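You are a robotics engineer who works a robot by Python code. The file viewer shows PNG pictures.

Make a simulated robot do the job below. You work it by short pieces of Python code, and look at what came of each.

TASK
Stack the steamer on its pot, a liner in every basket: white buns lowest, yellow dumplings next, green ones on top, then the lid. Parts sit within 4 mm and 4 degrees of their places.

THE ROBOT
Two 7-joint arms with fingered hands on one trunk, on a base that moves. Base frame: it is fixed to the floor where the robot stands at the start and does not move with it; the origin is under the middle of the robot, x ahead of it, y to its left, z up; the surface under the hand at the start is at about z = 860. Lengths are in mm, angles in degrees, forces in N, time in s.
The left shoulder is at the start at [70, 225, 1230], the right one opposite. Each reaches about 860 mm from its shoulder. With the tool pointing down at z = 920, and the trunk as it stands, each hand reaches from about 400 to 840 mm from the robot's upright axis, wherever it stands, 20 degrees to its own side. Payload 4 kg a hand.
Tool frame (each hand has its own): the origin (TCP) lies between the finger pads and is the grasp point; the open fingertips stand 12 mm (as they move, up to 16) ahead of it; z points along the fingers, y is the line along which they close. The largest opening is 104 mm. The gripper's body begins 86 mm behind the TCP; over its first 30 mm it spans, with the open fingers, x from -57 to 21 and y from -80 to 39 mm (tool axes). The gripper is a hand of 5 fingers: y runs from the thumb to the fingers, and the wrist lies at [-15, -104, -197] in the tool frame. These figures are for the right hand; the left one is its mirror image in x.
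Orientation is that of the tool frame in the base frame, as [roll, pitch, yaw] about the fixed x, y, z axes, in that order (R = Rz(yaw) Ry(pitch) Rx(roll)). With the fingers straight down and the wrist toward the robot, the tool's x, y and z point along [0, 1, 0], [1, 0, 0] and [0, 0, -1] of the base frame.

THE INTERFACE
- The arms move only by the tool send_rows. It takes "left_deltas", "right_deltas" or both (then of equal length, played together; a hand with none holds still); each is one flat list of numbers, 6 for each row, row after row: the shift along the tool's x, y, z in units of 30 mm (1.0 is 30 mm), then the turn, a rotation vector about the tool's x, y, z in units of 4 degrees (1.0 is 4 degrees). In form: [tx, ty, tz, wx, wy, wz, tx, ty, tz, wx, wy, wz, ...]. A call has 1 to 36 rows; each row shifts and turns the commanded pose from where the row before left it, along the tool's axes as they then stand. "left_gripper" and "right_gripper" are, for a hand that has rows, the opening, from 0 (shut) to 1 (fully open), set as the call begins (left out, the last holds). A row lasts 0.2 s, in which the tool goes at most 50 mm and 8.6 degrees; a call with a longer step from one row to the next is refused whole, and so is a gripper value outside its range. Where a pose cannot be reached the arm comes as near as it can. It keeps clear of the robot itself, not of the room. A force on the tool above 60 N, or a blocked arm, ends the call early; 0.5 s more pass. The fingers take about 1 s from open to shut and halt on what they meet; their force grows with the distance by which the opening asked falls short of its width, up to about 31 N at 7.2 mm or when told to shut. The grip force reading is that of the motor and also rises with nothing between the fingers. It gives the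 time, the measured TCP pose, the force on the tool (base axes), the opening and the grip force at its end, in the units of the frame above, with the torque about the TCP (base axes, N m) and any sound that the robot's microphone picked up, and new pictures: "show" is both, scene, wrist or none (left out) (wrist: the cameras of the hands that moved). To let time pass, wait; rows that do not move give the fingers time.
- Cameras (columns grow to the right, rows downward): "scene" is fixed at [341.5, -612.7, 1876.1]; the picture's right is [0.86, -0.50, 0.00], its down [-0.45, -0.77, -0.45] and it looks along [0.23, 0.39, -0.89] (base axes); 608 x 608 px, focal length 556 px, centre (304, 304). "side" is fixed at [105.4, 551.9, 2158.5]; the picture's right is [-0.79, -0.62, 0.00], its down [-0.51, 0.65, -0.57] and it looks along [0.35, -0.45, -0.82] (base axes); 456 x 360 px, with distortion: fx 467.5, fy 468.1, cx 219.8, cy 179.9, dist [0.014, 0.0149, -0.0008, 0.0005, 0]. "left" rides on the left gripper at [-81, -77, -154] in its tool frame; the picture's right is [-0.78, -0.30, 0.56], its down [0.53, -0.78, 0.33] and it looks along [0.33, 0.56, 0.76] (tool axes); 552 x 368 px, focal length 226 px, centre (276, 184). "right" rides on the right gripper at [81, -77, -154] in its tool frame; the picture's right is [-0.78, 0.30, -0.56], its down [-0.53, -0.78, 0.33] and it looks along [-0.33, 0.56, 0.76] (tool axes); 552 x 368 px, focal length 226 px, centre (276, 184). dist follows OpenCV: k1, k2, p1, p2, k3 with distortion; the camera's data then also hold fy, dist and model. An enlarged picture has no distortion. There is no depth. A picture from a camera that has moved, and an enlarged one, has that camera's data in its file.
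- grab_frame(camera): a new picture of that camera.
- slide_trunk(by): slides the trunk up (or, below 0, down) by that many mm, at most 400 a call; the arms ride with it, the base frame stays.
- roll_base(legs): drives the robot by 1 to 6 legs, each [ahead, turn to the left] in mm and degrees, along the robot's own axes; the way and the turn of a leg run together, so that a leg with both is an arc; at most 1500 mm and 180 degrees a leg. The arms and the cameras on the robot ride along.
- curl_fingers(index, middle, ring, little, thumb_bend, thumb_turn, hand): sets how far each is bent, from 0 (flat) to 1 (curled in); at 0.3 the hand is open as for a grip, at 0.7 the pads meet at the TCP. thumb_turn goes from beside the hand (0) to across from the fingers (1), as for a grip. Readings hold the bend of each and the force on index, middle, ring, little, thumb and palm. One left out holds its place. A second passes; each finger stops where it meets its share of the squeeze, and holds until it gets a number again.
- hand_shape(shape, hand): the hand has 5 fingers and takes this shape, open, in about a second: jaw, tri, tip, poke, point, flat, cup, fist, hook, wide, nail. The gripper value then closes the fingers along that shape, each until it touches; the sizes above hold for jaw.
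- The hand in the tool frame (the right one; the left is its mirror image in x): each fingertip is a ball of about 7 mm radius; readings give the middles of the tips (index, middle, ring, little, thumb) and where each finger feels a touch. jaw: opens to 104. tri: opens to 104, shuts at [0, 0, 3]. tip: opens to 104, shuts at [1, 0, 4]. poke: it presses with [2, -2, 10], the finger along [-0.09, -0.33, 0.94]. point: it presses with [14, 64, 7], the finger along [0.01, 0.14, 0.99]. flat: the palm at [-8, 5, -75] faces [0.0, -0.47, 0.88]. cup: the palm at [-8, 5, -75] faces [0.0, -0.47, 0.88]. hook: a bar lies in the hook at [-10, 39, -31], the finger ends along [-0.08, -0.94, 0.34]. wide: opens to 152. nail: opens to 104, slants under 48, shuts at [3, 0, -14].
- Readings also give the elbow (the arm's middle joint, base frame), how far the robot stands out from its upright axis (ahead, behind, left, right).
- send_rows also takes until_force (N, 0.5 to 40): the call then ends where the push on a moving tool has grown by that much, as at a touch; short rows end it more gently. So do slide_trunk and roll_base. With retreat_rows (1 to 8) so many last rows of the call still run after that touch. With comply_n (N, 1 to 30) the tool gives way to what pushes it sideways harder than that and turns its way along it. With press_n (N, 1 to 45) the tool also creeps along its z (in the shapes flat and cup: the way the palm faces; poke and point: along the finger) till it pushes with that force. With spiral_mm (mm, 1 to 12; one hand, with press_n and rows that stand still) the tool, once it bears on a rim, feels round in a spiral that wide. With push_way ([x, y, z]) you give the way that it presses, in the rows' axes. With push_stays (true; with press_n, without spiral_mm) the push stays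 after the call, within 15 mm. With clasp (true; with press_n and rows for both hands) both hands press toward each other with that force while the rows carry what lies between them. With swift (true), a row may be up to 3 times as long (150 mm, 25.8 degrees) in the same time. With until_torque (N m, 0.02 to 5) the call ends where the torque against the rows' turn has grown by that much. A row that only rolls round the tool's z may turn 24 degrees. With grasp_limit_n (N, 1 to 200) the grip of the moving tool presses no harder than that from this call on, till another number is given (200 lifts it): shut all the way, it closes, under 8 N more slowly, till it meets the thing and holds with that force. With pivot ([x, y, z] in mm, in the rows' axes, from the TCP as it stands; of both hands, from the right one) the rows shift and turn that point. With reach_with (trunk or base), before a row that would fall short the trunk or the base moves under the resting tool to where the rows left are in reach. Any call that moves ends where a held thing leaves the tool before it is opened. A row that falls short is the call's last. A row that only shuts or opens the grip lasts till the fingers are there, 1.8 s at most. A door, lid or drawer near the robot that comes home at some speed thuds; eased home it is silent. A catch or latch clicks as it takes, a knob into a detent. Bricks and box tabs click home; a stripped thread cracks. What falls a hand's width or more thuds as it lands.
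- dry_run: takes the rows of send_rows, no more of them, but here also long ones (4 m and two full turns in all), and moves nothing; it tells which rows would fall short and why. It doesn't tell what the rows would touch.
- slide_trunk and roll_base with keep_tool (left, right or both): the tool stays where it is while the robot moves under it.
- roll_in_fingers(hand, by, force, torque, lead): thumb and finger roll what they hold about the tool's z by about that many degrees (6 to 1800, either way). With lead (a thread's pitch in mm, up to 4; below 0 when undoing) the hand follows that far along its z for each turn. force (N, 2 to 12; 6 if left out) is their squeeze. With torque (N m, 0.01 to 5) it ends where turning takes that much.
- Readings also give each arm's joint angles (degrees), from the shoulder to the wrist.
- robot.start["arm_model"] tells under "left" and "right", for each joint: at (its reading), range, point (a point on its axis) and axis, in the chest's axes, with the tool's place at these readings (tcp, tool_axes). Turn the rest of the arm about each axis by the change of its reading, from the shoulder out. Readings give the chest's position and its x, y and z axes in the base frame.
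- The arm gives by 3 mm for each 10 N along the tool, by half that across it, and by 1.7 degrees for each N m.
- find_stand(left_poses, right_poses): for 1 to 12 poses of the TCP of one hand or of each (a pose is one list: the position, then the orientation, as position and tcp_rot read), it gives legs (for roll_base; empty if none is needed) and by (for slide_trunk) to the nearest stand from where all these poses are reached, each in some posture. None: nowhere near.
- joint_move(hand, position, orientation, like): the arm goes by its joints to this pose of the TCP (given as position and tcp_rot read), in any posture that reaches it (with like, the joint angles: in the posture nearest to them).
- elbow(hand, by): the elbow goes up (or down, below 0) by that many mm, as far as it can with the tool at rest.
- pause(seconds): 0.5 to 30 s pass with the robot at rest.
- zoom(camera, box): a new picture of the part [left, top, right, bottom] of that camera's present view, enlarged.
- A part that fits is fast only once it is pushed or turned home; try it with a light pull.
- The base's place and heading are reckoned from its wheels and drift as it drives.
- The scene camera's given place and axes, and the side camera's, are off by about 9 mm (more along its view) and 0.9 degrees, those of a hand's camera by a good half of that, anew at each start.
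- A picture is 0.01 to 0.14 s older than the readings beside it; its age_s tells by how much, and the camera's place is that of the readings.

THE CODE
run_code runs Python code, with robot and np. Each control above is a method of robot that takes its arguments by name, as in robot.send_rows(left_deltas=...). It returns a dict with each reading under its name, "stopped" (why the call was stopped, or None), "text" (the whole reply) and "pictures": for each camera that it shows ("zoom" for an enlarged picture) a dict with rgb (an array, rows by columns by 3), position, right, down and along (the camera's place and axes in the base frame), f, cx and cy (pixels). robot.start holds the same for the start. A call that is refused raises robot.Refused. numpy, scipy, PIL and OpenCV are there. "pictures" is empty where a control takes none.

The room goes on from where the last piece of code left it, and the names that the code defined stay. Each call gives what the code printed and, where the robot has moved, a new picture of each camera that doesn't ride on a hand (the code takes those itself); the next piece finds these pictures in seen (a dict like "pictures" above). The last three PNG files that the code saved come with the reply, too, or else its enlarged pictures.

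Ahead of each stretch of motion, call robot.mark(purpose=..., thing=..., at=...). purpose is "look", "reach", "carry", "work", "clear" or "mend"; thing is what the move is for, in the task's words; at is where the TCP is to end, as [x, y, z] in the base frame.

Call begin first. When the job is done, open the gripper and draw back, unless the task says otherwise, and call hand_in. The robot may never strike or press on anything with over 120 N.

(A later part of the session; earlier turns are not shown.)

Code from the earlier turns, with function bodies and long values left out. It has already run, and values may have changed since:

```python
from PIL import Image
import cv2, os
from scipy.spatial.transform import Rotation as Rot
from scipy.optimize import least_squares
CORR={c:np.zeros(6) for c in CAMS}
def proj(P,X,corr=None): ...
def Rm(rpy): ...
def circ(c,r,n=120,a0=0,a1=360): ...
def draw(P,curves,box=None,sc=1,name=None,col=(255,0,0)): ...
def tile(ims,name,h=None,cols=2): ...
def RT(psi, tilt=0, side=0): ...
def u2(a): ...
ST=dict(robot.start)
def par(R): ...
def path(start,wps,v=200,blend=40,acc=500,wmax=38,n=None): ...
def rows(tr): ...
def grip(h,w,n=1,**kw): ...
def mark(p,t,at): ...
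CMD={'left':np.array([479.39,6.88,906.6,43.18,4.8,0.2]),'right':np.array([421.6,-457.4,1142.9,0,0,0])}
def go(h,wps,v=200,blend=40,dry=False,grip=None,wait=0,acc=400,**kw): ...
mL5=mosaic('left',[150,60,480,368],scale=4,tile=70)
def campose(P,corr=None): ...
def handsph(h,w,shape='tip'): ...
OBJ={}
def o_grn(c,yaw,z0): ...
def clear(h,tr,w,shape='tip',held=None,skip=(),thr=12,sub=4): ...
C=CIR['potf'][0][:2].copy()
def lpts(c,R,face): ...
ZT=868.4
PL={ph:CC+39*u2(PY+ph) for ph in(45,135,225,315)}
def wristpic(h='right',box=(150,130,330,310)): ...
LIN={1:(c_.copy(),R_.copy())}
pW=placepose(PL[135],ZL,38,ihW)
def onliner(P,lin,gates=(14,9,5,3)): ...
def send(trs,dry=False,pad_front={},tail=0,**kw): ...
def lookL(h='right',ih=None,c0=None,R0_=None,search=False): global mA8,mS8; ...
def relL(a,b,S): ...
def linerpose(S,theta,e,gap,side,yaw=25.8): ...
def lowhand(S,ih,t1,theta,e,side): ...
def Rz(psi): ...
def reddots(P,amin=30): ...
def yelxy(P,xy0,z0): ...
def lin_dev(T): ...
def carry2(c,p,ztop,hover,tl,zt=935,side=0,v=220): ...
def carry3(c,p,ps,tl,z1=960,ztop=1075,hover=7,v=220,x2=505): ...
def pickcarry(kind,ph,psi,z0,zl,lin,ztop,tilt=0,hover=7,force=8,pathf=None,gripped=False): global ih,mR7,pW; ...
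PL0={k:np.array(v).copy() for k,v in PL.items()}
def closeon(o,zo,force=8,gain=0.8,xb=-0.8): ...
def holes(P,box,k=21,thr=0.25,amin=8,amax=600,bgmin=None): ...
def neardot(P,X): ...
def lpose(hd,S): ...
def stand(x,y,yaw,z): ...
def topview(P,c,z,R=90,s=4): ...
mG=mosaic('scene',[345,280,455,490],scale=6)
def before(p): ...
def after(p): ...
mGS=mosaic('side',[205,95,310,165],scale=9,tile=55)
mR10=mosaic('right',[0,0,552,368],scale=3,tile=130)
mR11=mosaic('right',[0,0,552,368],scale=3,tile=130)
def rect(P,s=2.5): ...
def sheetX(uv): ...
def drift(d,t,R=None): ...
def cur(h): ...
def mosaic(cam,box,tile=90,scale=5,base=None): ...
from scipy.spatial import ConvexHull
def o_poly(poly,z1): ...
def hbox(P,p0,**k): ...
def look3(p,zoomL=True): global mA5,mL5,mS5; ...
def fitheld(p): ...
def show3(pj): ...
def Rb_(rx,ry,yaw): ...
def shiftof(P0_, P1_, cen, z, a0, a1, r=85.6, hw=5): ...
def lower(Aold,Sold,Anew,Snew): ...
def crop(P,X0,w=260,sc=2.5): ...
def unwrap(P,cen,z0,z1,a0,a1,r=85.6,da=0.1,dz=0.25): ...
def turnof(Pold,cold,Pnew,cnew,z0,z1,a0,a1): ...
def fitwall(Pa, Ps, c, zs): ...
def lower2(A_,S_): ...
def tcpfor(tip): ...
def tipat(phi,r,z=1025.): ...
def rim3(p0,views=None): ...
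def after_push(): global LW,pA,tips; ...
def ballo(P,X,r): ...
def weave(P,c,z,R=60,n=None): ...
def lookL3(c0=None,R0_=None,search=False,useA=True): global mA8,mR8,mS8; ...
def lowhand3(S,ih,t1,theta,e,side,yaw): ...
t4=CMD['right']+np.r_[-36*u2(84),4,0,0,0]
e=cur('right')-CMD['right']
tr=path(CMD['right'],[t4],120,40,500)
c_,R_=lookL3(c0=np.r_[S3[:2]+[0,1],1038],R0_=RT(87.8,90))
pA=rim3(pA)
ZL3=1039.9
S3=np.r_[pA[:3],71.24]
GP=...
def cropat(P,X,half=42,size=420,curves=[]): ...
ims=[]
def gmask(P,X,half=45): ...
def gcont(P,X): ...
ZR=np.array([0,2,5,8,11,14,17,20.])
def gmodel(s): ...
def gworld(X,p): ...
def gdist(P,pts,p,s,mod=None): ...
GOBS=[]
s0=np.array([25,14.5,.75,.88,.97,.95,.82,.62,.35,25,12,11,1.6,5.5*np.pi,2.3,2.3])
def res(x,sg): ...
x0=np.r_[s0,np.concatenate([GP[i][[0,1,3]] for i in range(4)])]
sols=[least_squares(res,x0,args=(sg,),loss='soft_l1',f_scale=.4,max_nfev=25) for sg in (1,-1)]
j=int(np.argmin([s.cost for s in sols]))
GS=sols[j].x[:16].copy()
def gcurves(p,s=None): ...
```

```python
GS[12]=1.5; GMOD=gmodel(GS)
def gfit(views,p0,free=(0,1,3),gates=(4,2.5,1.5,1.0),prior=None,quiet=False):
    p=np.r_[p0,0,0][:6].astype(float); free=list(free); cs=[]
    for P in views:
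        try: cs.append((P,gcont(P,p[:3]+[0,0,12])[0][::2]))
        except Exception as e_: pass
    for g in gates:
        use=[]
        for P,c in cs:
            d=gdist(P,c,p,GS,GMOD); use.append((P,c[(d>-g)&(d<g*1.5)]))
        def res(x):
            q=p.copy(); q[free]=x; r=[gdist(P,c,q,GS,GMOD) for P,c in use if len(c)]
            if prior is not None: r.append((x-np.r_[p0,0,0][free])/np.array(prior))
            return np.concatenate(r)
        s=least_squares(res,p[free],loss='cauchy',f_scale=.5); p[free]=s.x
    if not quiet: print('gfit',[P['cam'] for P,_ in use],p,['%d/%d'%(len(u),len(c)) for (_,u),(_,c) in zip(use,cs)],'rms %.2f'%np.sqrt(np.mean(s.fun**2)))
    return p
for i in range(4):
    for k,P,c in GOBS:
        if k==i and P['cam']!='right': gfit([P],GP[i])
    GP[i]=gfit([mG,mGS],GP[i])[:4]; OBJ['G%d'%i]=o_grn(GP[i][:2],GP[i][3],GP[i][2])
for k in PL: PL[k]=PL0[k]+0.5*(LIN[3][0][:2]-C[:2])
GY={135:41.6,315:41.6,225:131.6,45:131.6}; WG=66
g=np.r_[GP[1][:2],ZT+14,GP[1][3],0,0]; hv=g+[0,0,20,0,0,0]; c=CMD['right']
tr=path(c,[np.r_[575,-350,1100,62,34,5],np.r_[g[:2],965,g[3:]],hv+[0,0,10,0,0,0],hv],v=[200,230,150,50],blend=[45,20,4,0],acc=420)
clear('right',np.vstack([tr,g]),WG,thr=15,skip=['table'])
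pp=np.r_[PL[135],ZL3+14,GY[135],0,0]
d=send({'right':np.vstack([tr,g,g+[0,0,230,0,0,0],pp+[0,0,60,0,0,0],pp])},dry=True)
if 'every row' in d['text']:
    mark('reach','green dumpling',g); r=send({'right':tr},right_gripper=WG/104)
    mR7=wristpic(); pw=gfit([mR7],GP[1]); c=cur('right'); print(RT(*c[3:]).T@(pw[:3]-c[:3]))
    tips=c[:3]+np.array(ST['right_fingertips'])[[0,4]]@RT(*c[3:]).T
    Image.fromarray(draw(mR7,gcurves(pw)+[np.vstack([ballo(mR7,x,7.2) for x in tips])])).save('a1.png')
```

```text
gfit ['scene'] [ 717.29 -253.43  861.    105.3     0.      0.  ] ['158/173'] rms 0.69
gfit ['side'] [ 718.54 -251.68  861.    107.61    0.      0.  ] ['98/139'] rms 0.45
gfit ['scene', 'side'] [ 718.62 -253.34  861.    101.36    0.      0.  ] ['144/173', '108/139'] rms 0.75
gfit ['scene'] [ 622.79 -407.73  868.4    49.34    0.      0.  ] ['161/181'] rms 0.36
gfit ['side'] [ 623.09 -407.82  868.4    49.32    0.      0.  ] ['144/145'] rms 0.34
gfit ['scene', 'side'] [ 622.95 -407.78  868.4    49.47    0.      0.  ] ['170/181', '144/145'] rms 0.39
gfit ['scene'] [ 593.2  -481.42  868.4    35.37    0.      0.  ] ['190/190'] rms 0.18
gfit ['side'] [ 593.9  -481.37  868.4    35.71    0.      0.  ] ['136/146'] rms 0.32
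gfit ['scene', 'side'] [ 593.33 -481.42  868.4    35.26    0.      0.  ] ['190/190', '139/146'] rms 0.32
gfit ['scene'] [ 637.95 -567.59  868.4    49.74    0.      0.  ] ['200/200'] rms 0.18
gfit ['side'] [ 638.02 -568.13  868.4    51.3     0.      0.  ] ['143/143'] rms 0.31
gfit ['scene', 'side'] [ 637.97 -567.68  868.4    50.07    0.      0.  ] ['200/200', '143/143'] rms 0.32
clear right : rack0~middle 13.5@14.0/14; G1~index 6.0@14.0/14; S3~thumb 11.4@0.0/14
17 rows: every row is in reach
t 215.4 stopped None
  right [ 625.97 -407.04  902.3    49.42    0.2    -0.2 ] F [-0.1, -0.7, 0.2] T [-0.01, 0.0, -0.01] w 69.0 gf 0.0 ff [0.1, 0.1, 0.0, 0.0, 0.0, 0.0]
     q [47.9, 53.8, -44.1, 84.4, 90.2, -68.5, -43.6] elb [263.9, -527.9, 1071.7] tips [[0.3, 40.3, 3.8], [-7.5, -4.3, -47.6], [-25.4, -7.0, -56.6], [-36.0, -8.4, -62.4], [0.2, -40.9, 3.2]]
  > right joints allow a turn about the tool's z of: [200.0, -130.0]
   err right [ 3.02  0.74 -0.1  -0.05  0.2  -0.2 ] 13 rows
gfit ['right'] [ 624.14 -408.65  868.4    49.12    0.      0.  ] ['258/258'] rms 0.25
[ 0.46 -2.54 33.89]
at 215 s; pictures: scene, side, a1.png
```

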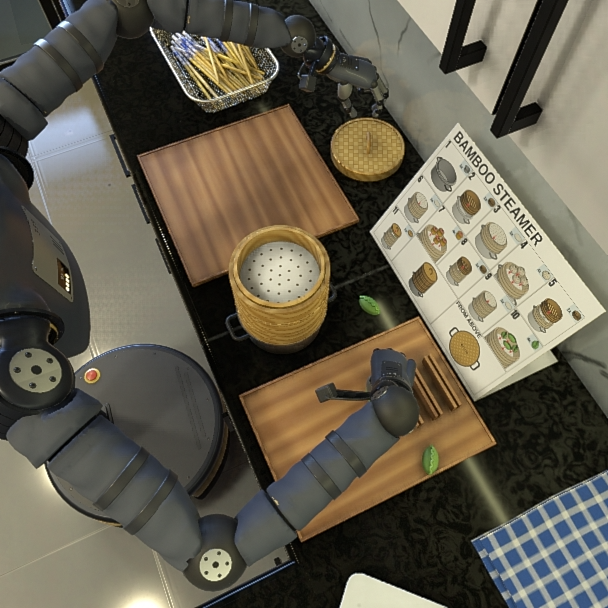

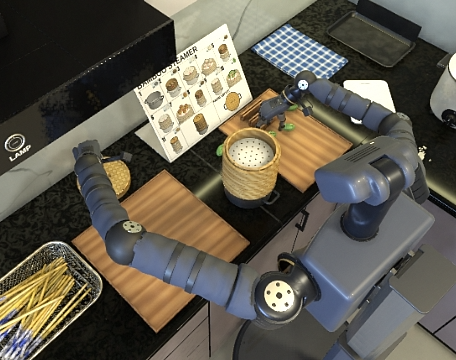

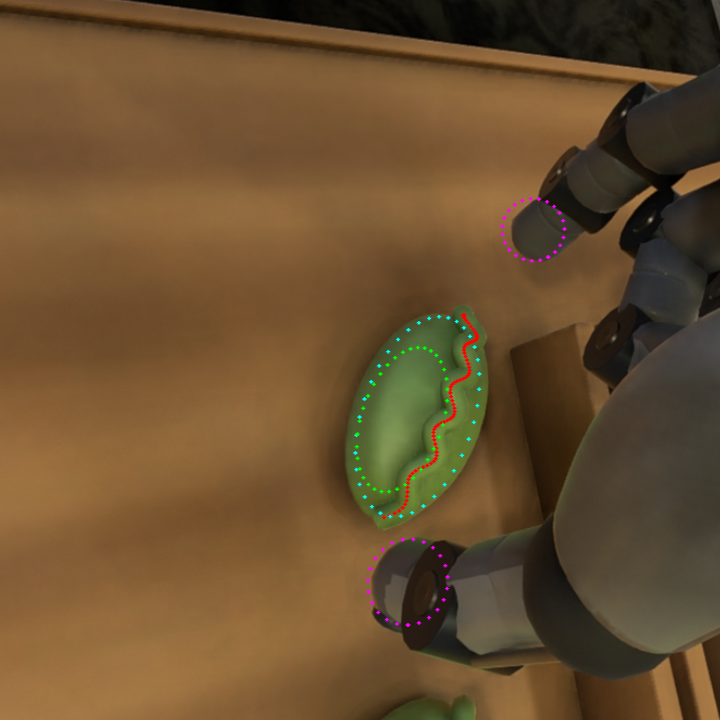

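```python
def gshow(P,p,extra=[]):
    c=cur('right'); tips=c[:3]+np.array(ST['right_fingertips'])[[0,4]]@RT(*c[3:]).T
    return draw(P,gcurves(p)+[np.vstack([ballo(P,x,7.2) for x in tips])]+extra)
def gdown(pw,tilt=0,h=14,ke=0.5):
    global mR7
    e=cur('right')-CMD['right']; R=RT(pw[3],tilt,0)
    t=np.r_[pw[:3]+[0,0,h]-R@np.array([-0.7,-0.4,0]),pw[3],tilt,0]-np.r_[ke*e[:3],e[3],0,0]
    mark('reach','green dumpling',t)
    r=go('right',[t],v=35,acc=150,tail=1)
    mR7=wristpic(); pw=gfit([mR7],pw[:4]); c=cur('right'); o=RT(*c[3:]).T@(pw[:3]-c[:3]); print('offset',o,'yaw',pw[3]-c[3])
    Image.fromarray(gshow(mR7,pw)).save('a1.png'); return pw,o
def gclose(pw,force=5):
    global mR7
    r=grip('right',0,n=4,grasp_limit_n=force); print(r.get('right_touch'))
    mR7=wristpic(); pg=gfit([mR7],pw[:4]); c=cur('right'); o=RT(*c[3:]).T@(pg[:3]-c[:3]); print('offset',o,'yaw',pg[3]-c[3])
    Image.fromarray(gshow(mR7,pg)).save('a2.png'); return pg,o
pw,o=gdown(pw)
if abs(o[0]+0.7)<1.3 and abs(o[1])<2.5 and 12.3<o[2]<15.5: pg,o=gclose(pw)
```

```text
t 216.9 stopped None
  right [ 624.97 -409.93  882.3    48.92    0.1    -0.2 ] F [-0.3, 0.5, 0.5] T [0.0, -0.02, 0.03] w 69.0 gf 0.1 ff [0.0, 0.0, 0.0, 0.0, 0.1, 0.1]
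     q [45.7, 53.5, -44.2, 83.4, 89.8, -66.3, -45.0] elb [256.9, -525.2, 1063.8] tips [[0.3, 40.3, 3.8], [-7.5, -4.3, -47.6], [-25.4, -7.0, -56.6], [-36.0, -8.4, -62.4], [0.2, -40.9, 3.2]]
  > right joints allow a turn about the tool's z of: [200.0, -130.0]
   err right [ 2.61 -1.67 -0.15 -0.25  0.1  -0.2 ] 6 rows
gfit ['right'] [ 623.94 -408.38  868.4    49.73    0.      0.  ] ['269/274'] rms 0.37
offset [ 1.85  0.48 13.89] yaw 0.8181738434303298
at 217 s; pictures: scene, side, a1.png
```

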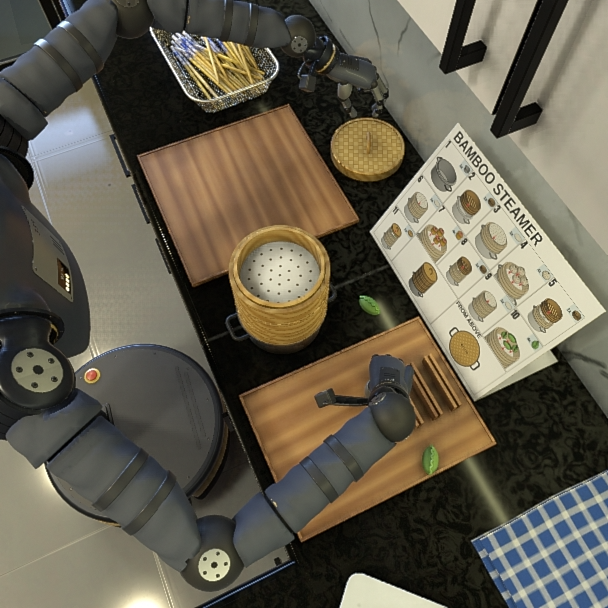

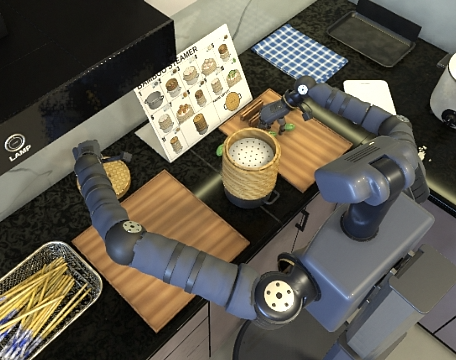

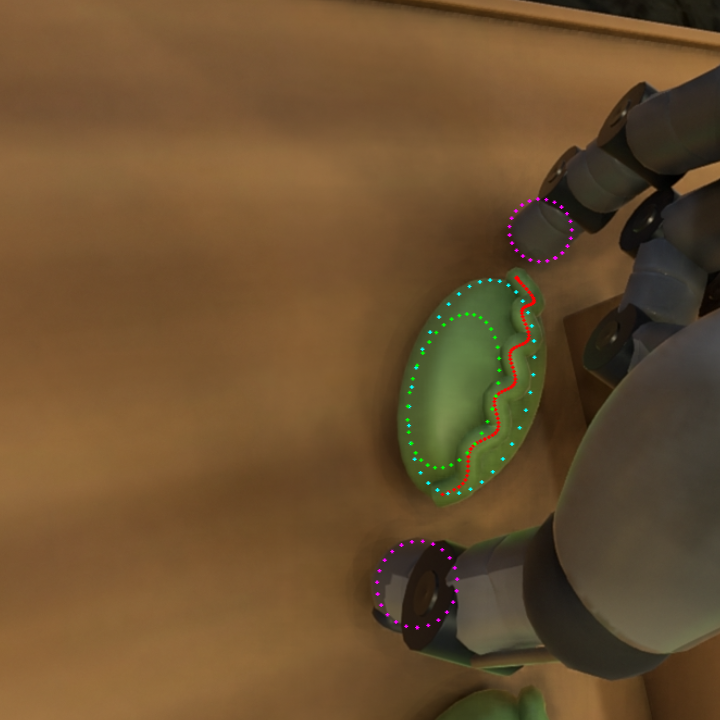

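```python
def nompose(P):
    R=np.array([P['right'],P['down'],P['along']],float).T; U,_,Vt=np.linalg.svd(R); return np.array(P['position'],float),U@Vt
MNT={}
for h in ('left','right'):
    t,R=nompose(robot.start['pictures'][h]); Rh=Rm(robot.start[h+'_tcp_rot']); MNT[h]=(Rh.T@(t-robot.start[h+'_position']),Rh.T@R); print(h,MNT[h][0],MNT[h][1].T.round(3).tolist())
def tcppic(P,true=False):
    t,R=nompose(P); Rh=R@MNT[P['cam']][1].T; x=t-Rh@MNT[P['cam']][0]
    if true:
        t1,R1=campose(P); t0,R0_=campose(P,CORR); Q=R1@R0_.T; x=t1+Q@(x-t0); Rh=Q@Rh
    return np.r_[x,par(Rh)]
print(cur('right'),tcppic(mR7),CMD['right'],sep='\n')
for k in range(2):
    P=wristpic(box=(150,130,240,220)); print(tcppic(P))
print(cur('left'),tcppic(mL5),CMD['left'],sep='\n')
z=robot.grab_frame(camera='right'); print([k for k in z.keys()][:12]); print(z.get('right_position'))
```

```text
left [ -80.36  -77.91 -154.96] [[-0.775, -0.296, 0.558], [0.536, -0.776, 0.333], [0.334, 0.557, 0.76]]
right [  81.8  -77.  -153.2] [[-0.776, 0.296, -0.556], [-0.534, -0.777, 0.333], [-0.334, 0.556, 0.761]]
[ 624.97 -409.93  882.3    48.92    0.1    -0.2 ]
[ 626.3  -408.98  880.66   48.93    0.1    -0.3 ]
[ 622.36 -408.26  882.45   49.17    0.      0.  ]
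[ 626.3  -408.98  880.66   48.93    0.1    -0.3 ]
[ 626.3  -408.98  880.66   48.93    0.1    -0.3 ]
[924.33 101.32 988.9  -32.76  12.5   -0.1 ]
[924.31 100.15 988.87 -32.71  12.54  -0.21]
[921.37 104.65 989.5  -32.3   12.     0.  ]
['stopped', 'text', 'taken', 'pictures']
None
at 217 s; pictures: 1893_zoom.png, 1894_zoom.png
```

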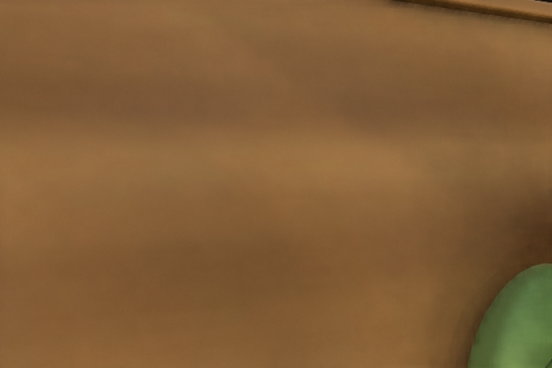

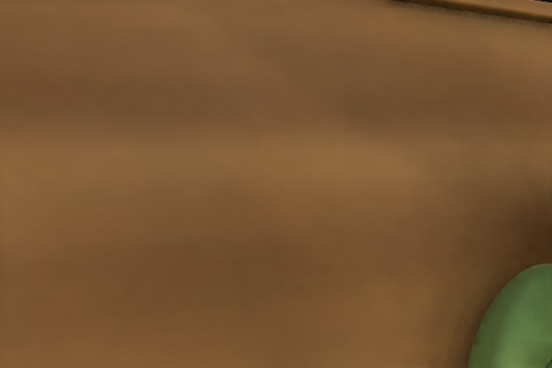

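```python
MNT['right']=(np.array([81,-77,-154.]),MNT['right'][1]); MNT['left']=(np.array([-81,-77,-154.]),MNT['left'][1])
def gshow(P,p,extra=[]):
    c=tcppic(P,True); tips=c[:3]+np.array(ST['right_fingertips'])[[0,4]]@RT(*c[3:]).T
    return draw(P,gcurves(p)+[np.vstack([ballo(P,x,7.2) for x in tips])]+extra)
c=tcppic(mR7); print(c,RT(*c[3:]).T@(pw[:3]-c[:3]))
mZ=mosaic('right',[230,165,310,295],scale=7,tile=65); Image.fromarray(gshow(mZ,pw)).save('a1.png')
```

```text
[ 625.7  -408.46  879.86   48.93    0.1    -0.3 ] [ 1.44 -1.11 11.45]
at 217 s; pictures: a1.png
```

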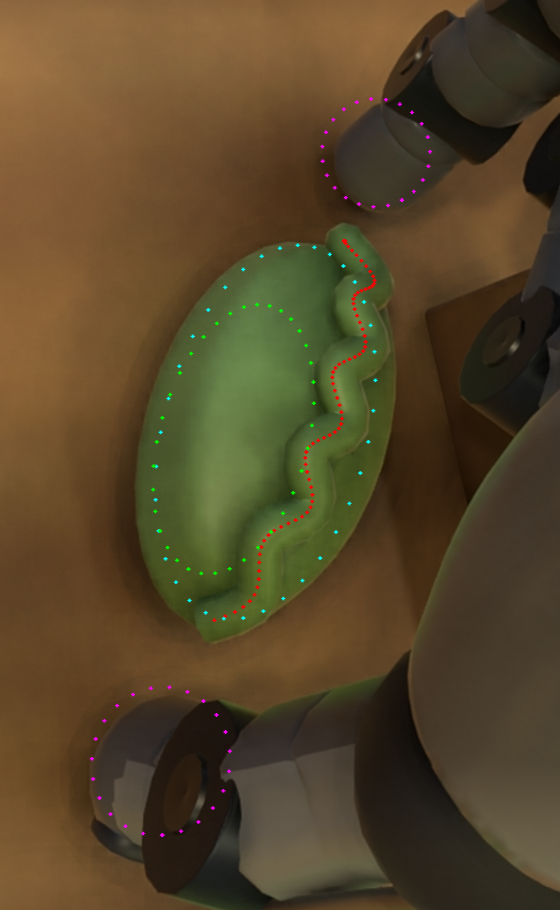

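```python
def gtrim(o,force=5,h=13,n=5):
    global mR7
    R=RT(*CMD['right'][3:]); t=CMD['right'].copy(); t[:3]+=R@np.array([o[0]+0.6,np.clip(o[1]+0.8,-3,3),0.7*(o[2]-h)])
    mark('reach','green dumpling',t)
    r=send({'right':np.array([CMD['right']]+[t]*n)},right_gripper=0.,grasp_limit_n=force); print(r.get('right_touch'))
    mR7=wristpic(); c=tcppic(mR7); pg=gfit([mR7],pw[:4]); o=RT(*c[3:]).T@(pg[:3]-c[:3]); print('tcp',c,'offset',o,'yaw',pg[3]-c[3])
    Image.fromarray(gshow(mR7,pg)).save('a1.png'); return pg,o
pg,o=gtrim(np.array([1.44,-1.11,11.6]))
```

```text
t 218.4 stopped None
  right [ 622.77 -407.53  884.     48.92    0.1    -0.2 ] F [-0.4, -1.0, 0.3] T [-0.03, -0.02, 0.01] w 41.3 gf 4.6 ff [1.3, 0.0, 0.0, 0.0, 1.0, 0.1]
     q [45.5, 53.8, -44.1, 84.1, 89.8, -66.2, -44.5] elb [257.8, -524.5, 1063.7] tips [[-0.6, 25.1, 5.1], [-7.5, -4.3, -47.6], [-25.4, -7.0, -56.6], [-36.0, -8.4, -62.4], [0.1, -33.2, 3.1]]
  > right joints allow a turn about the tool's z of: [200.0, -130.0]
   err right [ 2.16 -0.37  0.57 -0.25  0.1  -0.2 ] 5 rows
[[0.4, 20.0, 7.1], None, None, None, [-1.1, -27.5, 7.5]]
gfit ['right'] [ 621.26 -412.23  868.4    50.33    0.      0.  ] ['256/277'] rms 0.27
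tcp [ 623.05 -407.85  882.5    48.9     0.03   -0.18] offset [-1.48 -4.48 14.11] yaw 1.4300523337978888
at 218 s; pictures: scene, side, a1.png
```

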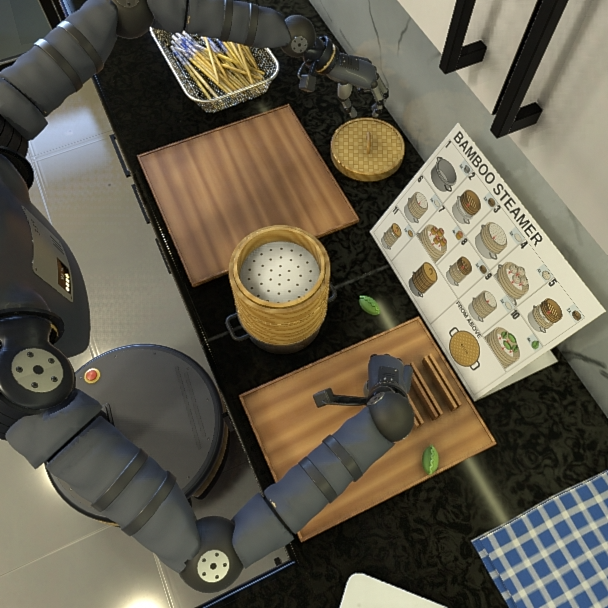

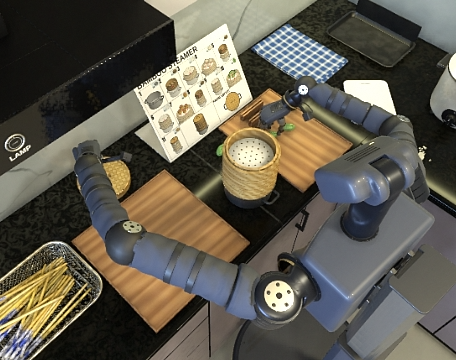

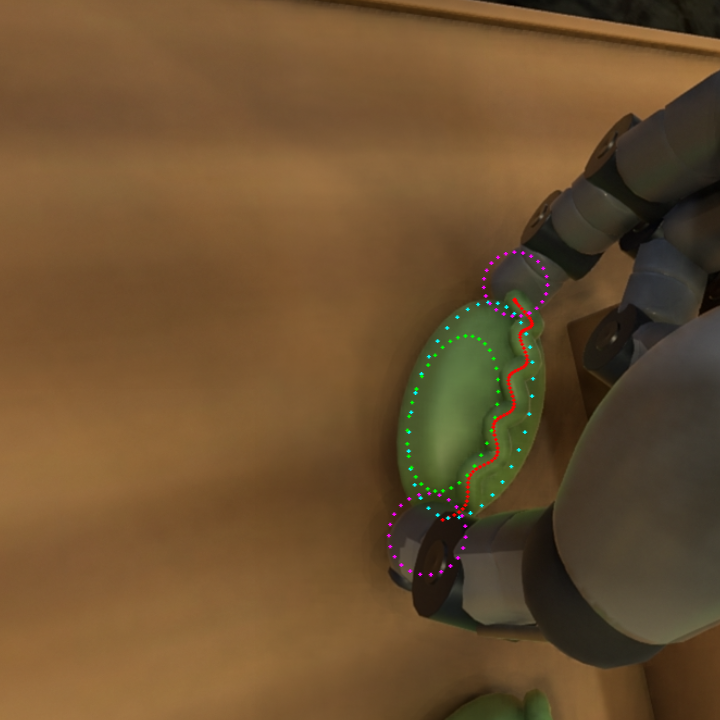

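```python
t=CMD['right']+[0,0,-2.3,0,0,0]
mark('reach','green dumpling',t)
r=send({'right':np.array([CMD['right'],t,t])},right_gripper=0.,grasp_limit_n=1.5); print(r.get('right_touch'))
r=grip('right',0,n=2,grasp_limit_n=6); print(r.get('right_touch'))
mR7=wristpic(); c=tcppic(mR7); pg=gfit([mR7],pg[:4]); o=RT(*c[3:]).T@(pg[:3]-c[:3]); print('tcp',c,'offset',o,'yaw',pg[3]-c[3])
Image.fromarray(gshow(mR7,pg)).save('a1.png')
```

```text
t 219.3 stopped None
  right [ 622.27 -408.13  881.7    48.92    0.2    -0.3 ] F [-0.1, 0.2, 4.0] T [-0.01, -0.02, -0.01] w 39.8 gf 1.3 ff [3.5, 0.0, 0.1, 0.1, 3.4, 0.1]
     q [45.3, 53.8, -44.1, 84.2, 89.8, -66.0, -44.6] elb [256.2, -525.1, 1066.3] tips [[-0.7, 24.6, 3.8], [-8.5, -4.0, -51.7], [-24.7, -5.6, -59.6], [-36.5, -6.7, -66.6], [0.1, -33.2, 3.1]]
  > right joints allow a turn about the tool's z of: [200.0, -130.0]
   err right [ 1.66 -0.97  0.57 -0.25  0.2  -0.3 ] 2 rows
[[0.0, 19.5, 7.4], None, None, None, [-1.1, -28.7, 6.1]]
t 219.9 stopped None
  right [ 622.27 -408.23  881.4    48.82    0.2    -0.3 ] F [1.4, 0.7, 2.9] T [-0.01, 0.01, -0.01] w 41.2 gf 5.3 ff [5.1, 0.0, 0.0, 0.1, 5.4, 0.0]
     q [45.3, 53.8, -44.1, 84.2, 89.7, -66.0, -44.5] elb [256.2, -525.1, 1066.3] tips [[-0.7, 24.6, 3.8], [-8.2, -3.2, -55.3], [-25.0, -5.0, -61.6], [-37.2, -6.4, -67.0], [0.1, -32.3, 3.1]]
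  > right joints allow a turn about the tool's z of: [200.0, -130.0]
[[0.0, 20.7, 5.8], None, None, None, [-0.7, -27.6, 5.7]]
gfit ['right'] [ 621.6  -412.67  868.4    50.8     0.      0.  ] ['256/283'] rms 0.36
tcp [ 624.33 -407.91  880.39   48.84    0.18   -0.39] offset [-1.   -5.42 11.98] yaw 1.958488784900105
at 220 s; pictures: scene, side, a1.png
```

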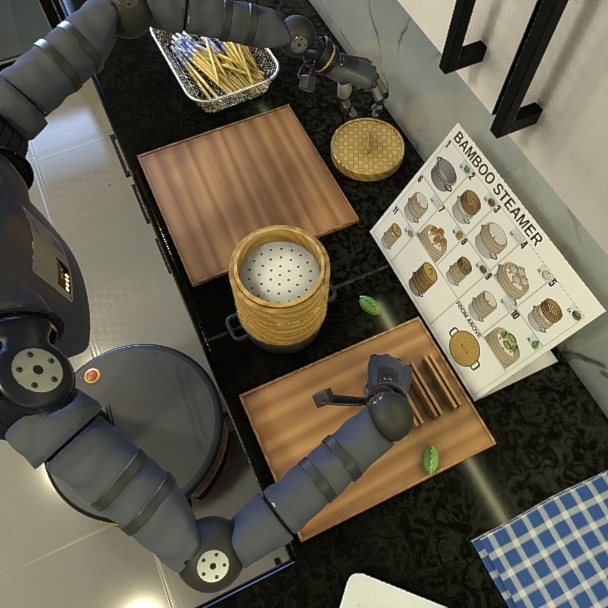

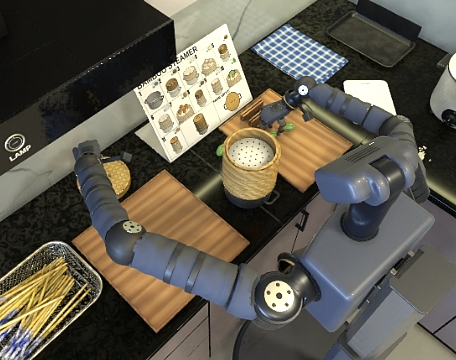

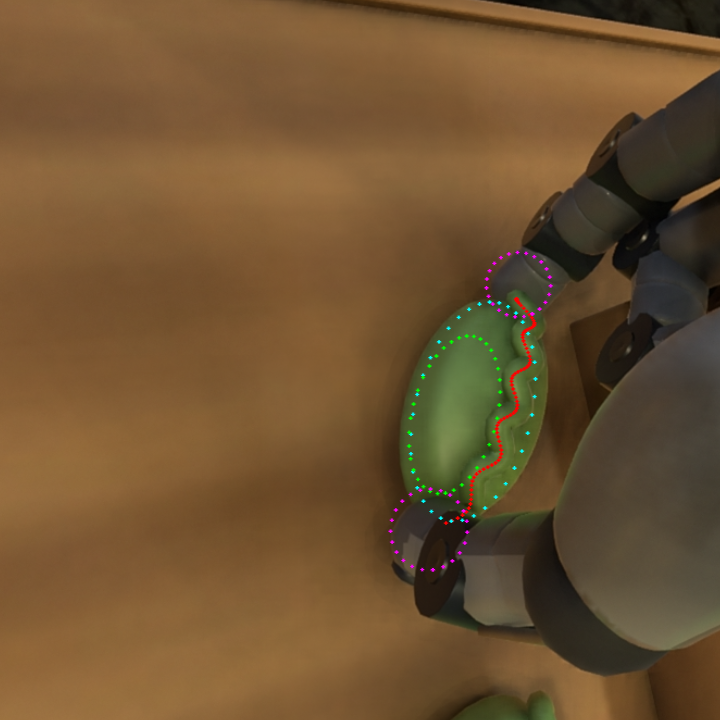

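```python
def ginhand(P,ihg,gates=(4,2.5,1.5,1.0)):
    # full pose of the held dumpling from the hand camera, started from its last pose in the hand
    c=tcppic(P,True); Rh=RT(*c[3:]); X=c[:3]+Rh@ihg[0]; Rw=Rh@ihg[1]; yaw=np.degrees(np.arctan2(Rw[1,0],Rw[0,0])); rv=np.degrees(Rot.from_matrix(Rz(-yaw)@Rw).as_rotvec())
    p=gfit([P],np.r_[X,yaw,rv[:2]],free=(0,1,2,3,4,5),prior=(3,3,1.5,8,12,5),gates=gates)
    Rw=Rz(p[3])@Rot.from_rotvec(np.radians([p[4],p[5],0])).as_matrix(); ih_=(Rh.T@(p[:3]-c[:3]),Rh.T@Rw); print('   in hand',ih_[0],'yaw-psi %.1f roll %.1f pitch %.1f'%(p[3]-c[3],p[4],p[5])); return p,ih_
Rh=RT(*c[3:]); ihg0=(o.copy(),Rh.T@Rz(pg[3])); p_,ihg=ginhand(mR7,ihg0); mRprev=mR7
pp=np.r_[PL[135],ZL3+13,GY[135],0,0]
mark('carry','green dumpling',pp)
r=go('right',[CMD['right']+[0,0,27,0,0,0]],v=60,acc=300,tail=1); print(r.get('right_touch'))
mR7=wristpic(); p_,ihg=ginhand(mR7,ihg)
tile([mRprev['rgb'][200:650,300:650],mR7['rgb'][200:650,300:650],gshow(mR7,p_)[200:650,300:650]],'a1.png',cols=3)
```

```text
gfit ['right'] [ 622.86 -412.63  866.55   50.17   -0.52    1.17] ['256/283'] rms 0.28
   in hand [-1.91 -4.55 13.84] yaw-psi 1.3 roll -0.5 pitch 1.2
t 221.0 stopped None
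  right [ 622.47 -407.83  907.5    48.81    0.1    -0.1 ] F [0.0, 1.0, -0.2] T [-0.01, 0.01, 0.01] w 40.0 gf 5.0 ff [4.1, 0.1, 0.0, 0.0, 4.0, 0.1]
     q [47.4, 54.6, -43.4, 85.7, 90.2, -68.7, -42.5] elb [257.8, -528.5, 1071.9] tips [[-0.7, 24.6, 3.8], [-8.2, -3.2, -55.3], [-25.0, -5.0, -61.6], [-36.3, -5.9, -68.5], [0.1, -32.3, 3.1]]
  > right joints allow a turn about the tool's z of: [200.0, -130.0]
   err right [ 1.86 -0.67 -0.63 -0.35  0.1  -0.1 ] 5 rows
[[1.0, 19.2, 5.8], None, None, None, [-1.0, -28.5, 6.1]]
gfit ['right'] [ 620.8  -412.98  894.16   49.32   -3.68    3.73] ['256/279'] rms 0.21
   in hand [-1.48 -5.62 12.58] yaw-psi 0.4 roll -3.7 pitch 3.7
at 221 s; pictures: scene, side, a1.png
```

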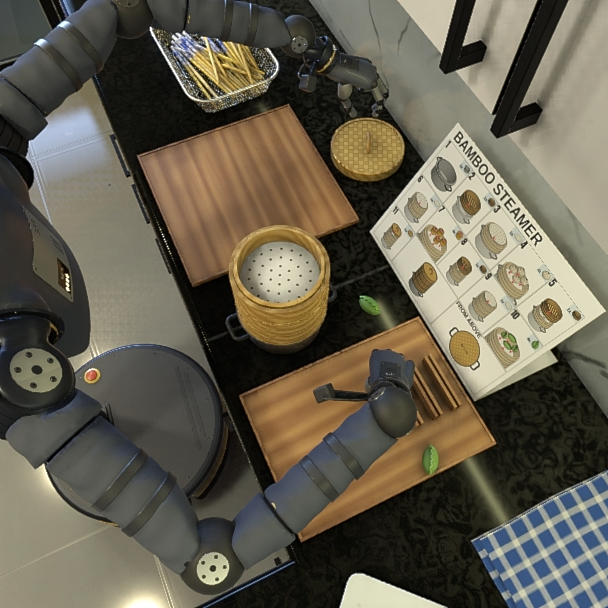

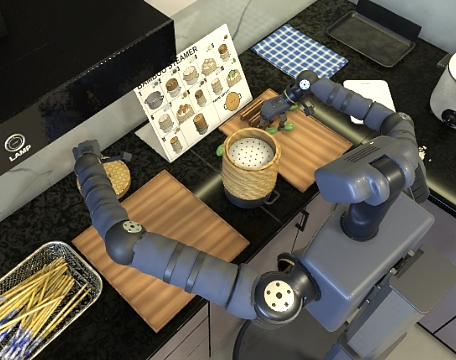

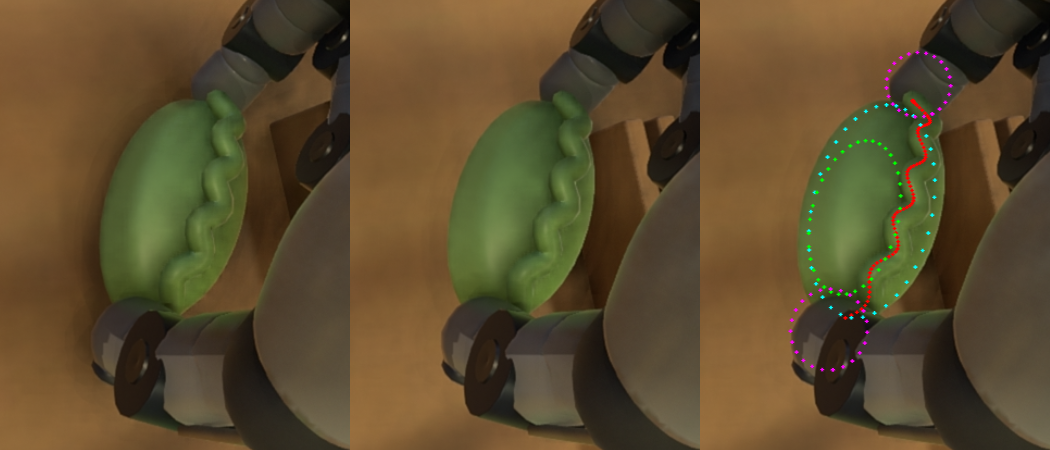

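```python
WR=57
def gtarget(ph,o,dyaw,tilt=0,dz=0):
    psi=GY[ph]-dyaw; return np.r_[np.r_[PL[ph],ZL3+dz]-RT(psi,tilt)@o,psi,tilt,0]
def gheld(o): return np.array([np.r_[o+[0,y,-10],r] for y,r in ((-18,8),(-9,12),(0,13.5),(9,12),(18,8))])
def gcarry(ph,o,dyaw,tilt=0,hover=8,ztop=1112,wps=None):
    global pW,mR7
    pW=gtarget(ph,o,dyaw,tilt)-np.r_[BIAS3,0,0,0]; c=CMD['right']
    tr=path(c,(wps or [np.r_[c[:2]+(pW-c)[:2]*0.10,ztop+8,c[3:]+(pW-c)[3:]*.4]])+[np.r_[pW[:2],ztop,pW[3:]],pW+[0,0,hover+15,0,0,0],pW+[0,0,hover,0,0,0]],v=[220]*(1+len(wps or [0]))+[130,45],blend=[45]*len(wps or [0])+[26,5,0],acc=400)
    clear('right',tr,44,held=gheld(o),thr=9,skip=['table','trayrim']); clear('right',np.array([pW,pW+[0,0,50,0,0,0]]),WR,thr=9)
    d=send({'right':np.vstack([tr,pW])},dry=True)
    if 'every row' not in d['text']: return False
    mark('carry','green dumpling',pW); r=send({'right':tr},tail=1); print(r.get('right_touch')); return True
def gmeasure(ph,ihg):
    global mR7
    mR7=wristpic(box=(110,90,350,330)); onliner(mR7,LIN[3],gates=(20,9,5,3)); c=tcppic(mR7,True); print('true tcp',c,'minus cmd',c-CMD['right'])
    p,ih_=ginhand(mR7,ihg); top=gworld(np.array([[0,0,7.]]),p)[0]; print('centre - place',top[:2]-PL[ph],'height %.1f'%(p[2]-ZL3),'yaw err %.1f'%(p[3]-GY[ph]))
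    Image.fromarray(gshow(mR7,p,[lpts(*LIN[3],1)])).save('a1.png'); return p,ih_,c
BIAS3=np.array([0,0,-0.5]); OBJ.pop('G1')
if gcarry(135,np.array([-1.2,-5.3,13.]),1.0): p_,ihg,ct=gmeasure(135,ihg)
```

```text
clear right : S3~index -0.4@15.0/15; S3~held 8.5@15.0/15
clear right : S3~index -3.2@0.0/1
16 rows: every row is in reach
t 224.4 stopped None
  right [ 531.55 -151.1  1059.7    40.81    0.     -0.3 ] F [0.5, 0.3, -0.1] T [-0.04, 0.0, -0.02] w 40.0 gf 4.6 ff [3.9, 0.0, 0.0, 0.1, 3.9, 0.1]
     q [68.6, 40.2, -53.4, 127.4, 71.7, -84.7, 27.0] elb [356.3, -484.4, 1115.3] tips [[0.0, 23.0, 3.4], [-8.2, -3.2, -55.3], [-25.0, -5.0, -61.6], [-36.3, -5.9, -68.5], [0.1, -32.3, 3.1]]
  > right joints allow a turn about the tool's z of: [170.0, -200.0]
   err right [ 1.54  0.98 -1.7   0.21  0.   -0.3 ] 16 rows
[[0.6, 19.4, 5.1], None, None, None, [-0.9, -27.7, 5.7]]
holes 10 rms 0.16 true-read [-1.68  2.99 -0.81]
true tcp [ 531.69 -149.45 1058.52   40.92    0.13   -0.42] minus cmd [ 1.68  2.63 -2.88  0.32  0.13 -0.42]
gfit ['right'] [ 528.23 -154.64 1046.48   40.43   -6.19    4.24] ['248/284'] rms 0.30
   in hand [-1.57 -6.05 12.04] yaw-psi -0.5 roll -6.2 pitch 4.2
centre - place [1.37 2.7 ] height 6.6 yaw err -1.2
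at 224 s; pictures: scene, side, a1.png
```

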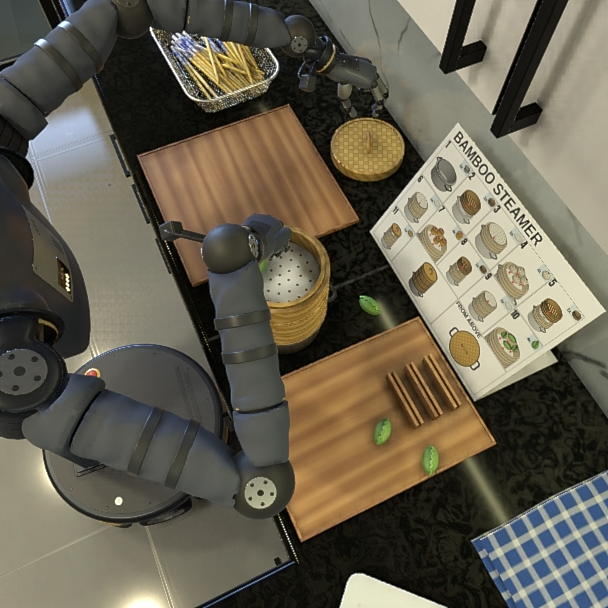

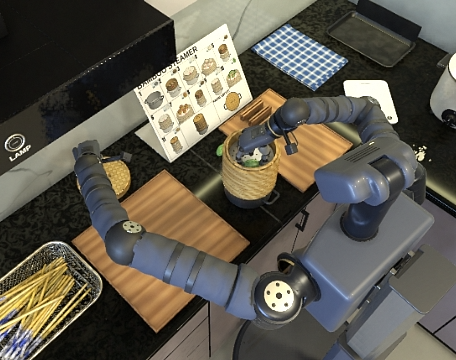

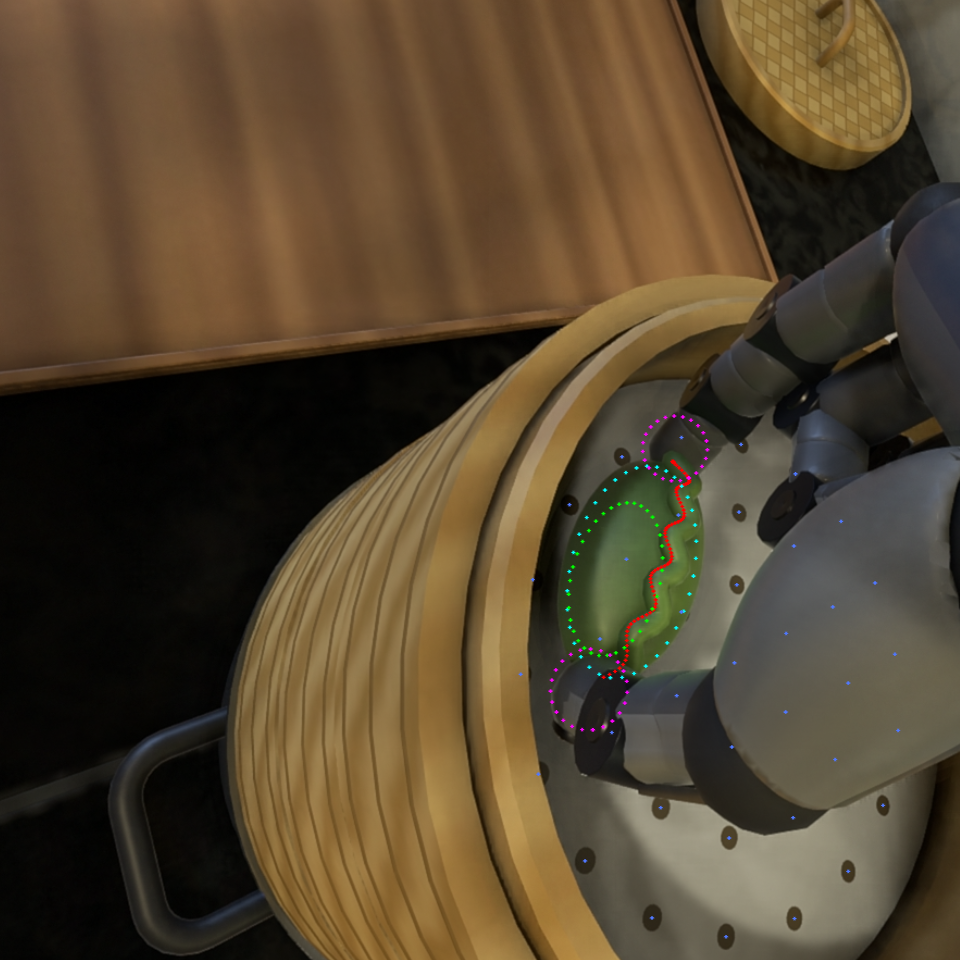

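```python
mZ=mosaic('scene',[235,205,315,285],scale=9,tile=60); mZS=mosaic('side',[220,125,280,185],scale=12,tile=45); mZR=mosaic('right',[240,140,340,240],scale=7,tile=60)
A,nm=handsph('right',34,'tip'); X=ct[:3]+A[:,:3]@RT(*ct[3:]).T; I=[i for i in range(len(nm)) if nm[i]=='index' and i in(0,3,7)]
tile([draw(P,[np.vstack([ballo(P,X[i],A[i,3]) for i in I]),circ(S3,71.24,200)]) for P in (mZ,mZS,mZR)],'a1.png',cols=2)
```

```text
at 224 s; pictures: a1.png
```

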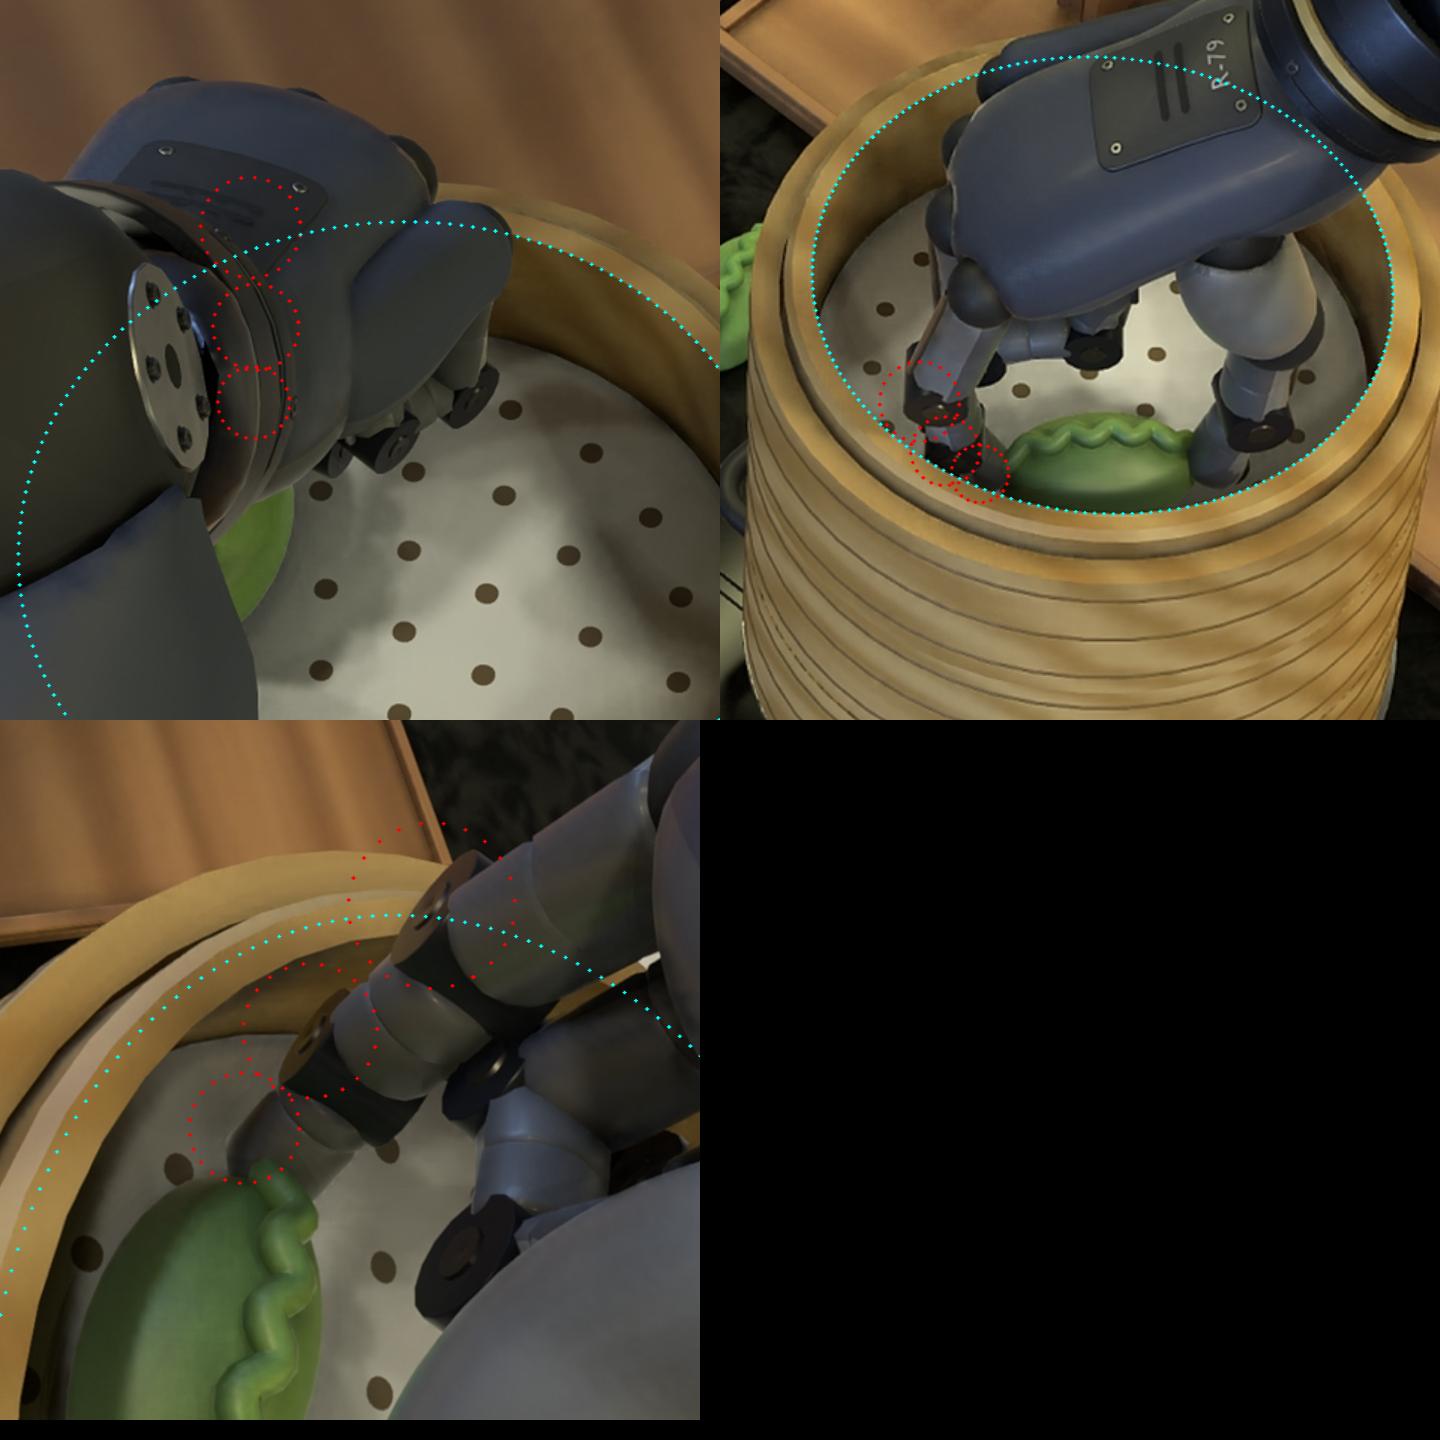

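```python
def gset(ph,p,ct,press=0.5,extra=(0,0)):
    top=gworld(np.array([[0,0,7.]]),p)[0]; e=ct[:3]-CMD['right'][:3]-np.array([1.3,0.6,-0.5])
    dy=GY[ph]-p[3]; piv=top[:2]; t=CMD['right'].copy(); t[3]+=dy
    t[:2]+=PL[ph]+extra-piv+(Rz(dy)[:2,:2]-np.eye(2))@(ct[:2]-piv)+0.25*e[:2]; t[2]+=ZL3+7-top[2]-press+0.25*e[2]
    mark('carry','green dumpling',t); r=go('right',[t],v=20,acc=100,tail=1,until_force=3); print(r.get('right_touch'))
def gflat(ph,p0):
    global mR7
    mR7=wristpic(box=(110,90,350,330)); onliner(mR7,LIN[3],gates=(20,9,5,3)); c=tcppic(mR7,True)
    p=gfit([mR7],np.r_[p0[:2],ZL3,p0[3]]); print('tcp height %.1f'%(c[2]-ZL3),'on the liner: off',p[:2]-PL[ph],'yaw err %.1f'%(p[3]-GY[ph]))
    Image.fromarray(gshow(mR7,p,[lpts(*LIN[3],1)])[300:900,400:900]).resize((750,900)).save('a1.png'); return p
gset(135,p_,ct); pf_=gflat(135,np.r_[PL[135],ZL3,GY[135]])
```

```text
t 225.6 stopped None
  right [ 531.05 -154.69 1053.5    41.82    0.2    -0.3 ] F [0.5, 0.7, 1.6] T [-0.03, 0.0, -0.03] w 40.0 gf 5.4 ff [5.0, 0.0, 0.0, 0.0, 4.2, 0.0]
     q [67.4, 41.2, -53.4, 127.7, 71.7, -83.6, 25.4] elb [349.0, -491.1, 1110.5] tips [[0.0, 23.0, 3.4], [-8.2, -3.2, -55.3], [-25.0, -5.0, -61.6], [-36.3, -5.9, -68.5], [0.1, -32.3, 3.1]]
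  > right joints allow a turn about the tool's z of: [170.0, -200.0]
   err right [ 2.4  -0.49 -0.28  0.05  0.2  -0.3 ] 5 rows
[[1.2, 19.5, 5.9], None, None, None, [-1.8, -28.6, 7.1]]
holes 9 rms 0.69 true-read [-1.8   1.44 -0.18]
gfit ['right'] [ 527.99 -155.73 1039.9    46.67    0.      0.  ] ['222/284'] rms 0.34
tcp height 13.0 on the liner: off [1.22 0.71] yaw err 5.1
at 226 s; pictures: scene, side, a1.png
```

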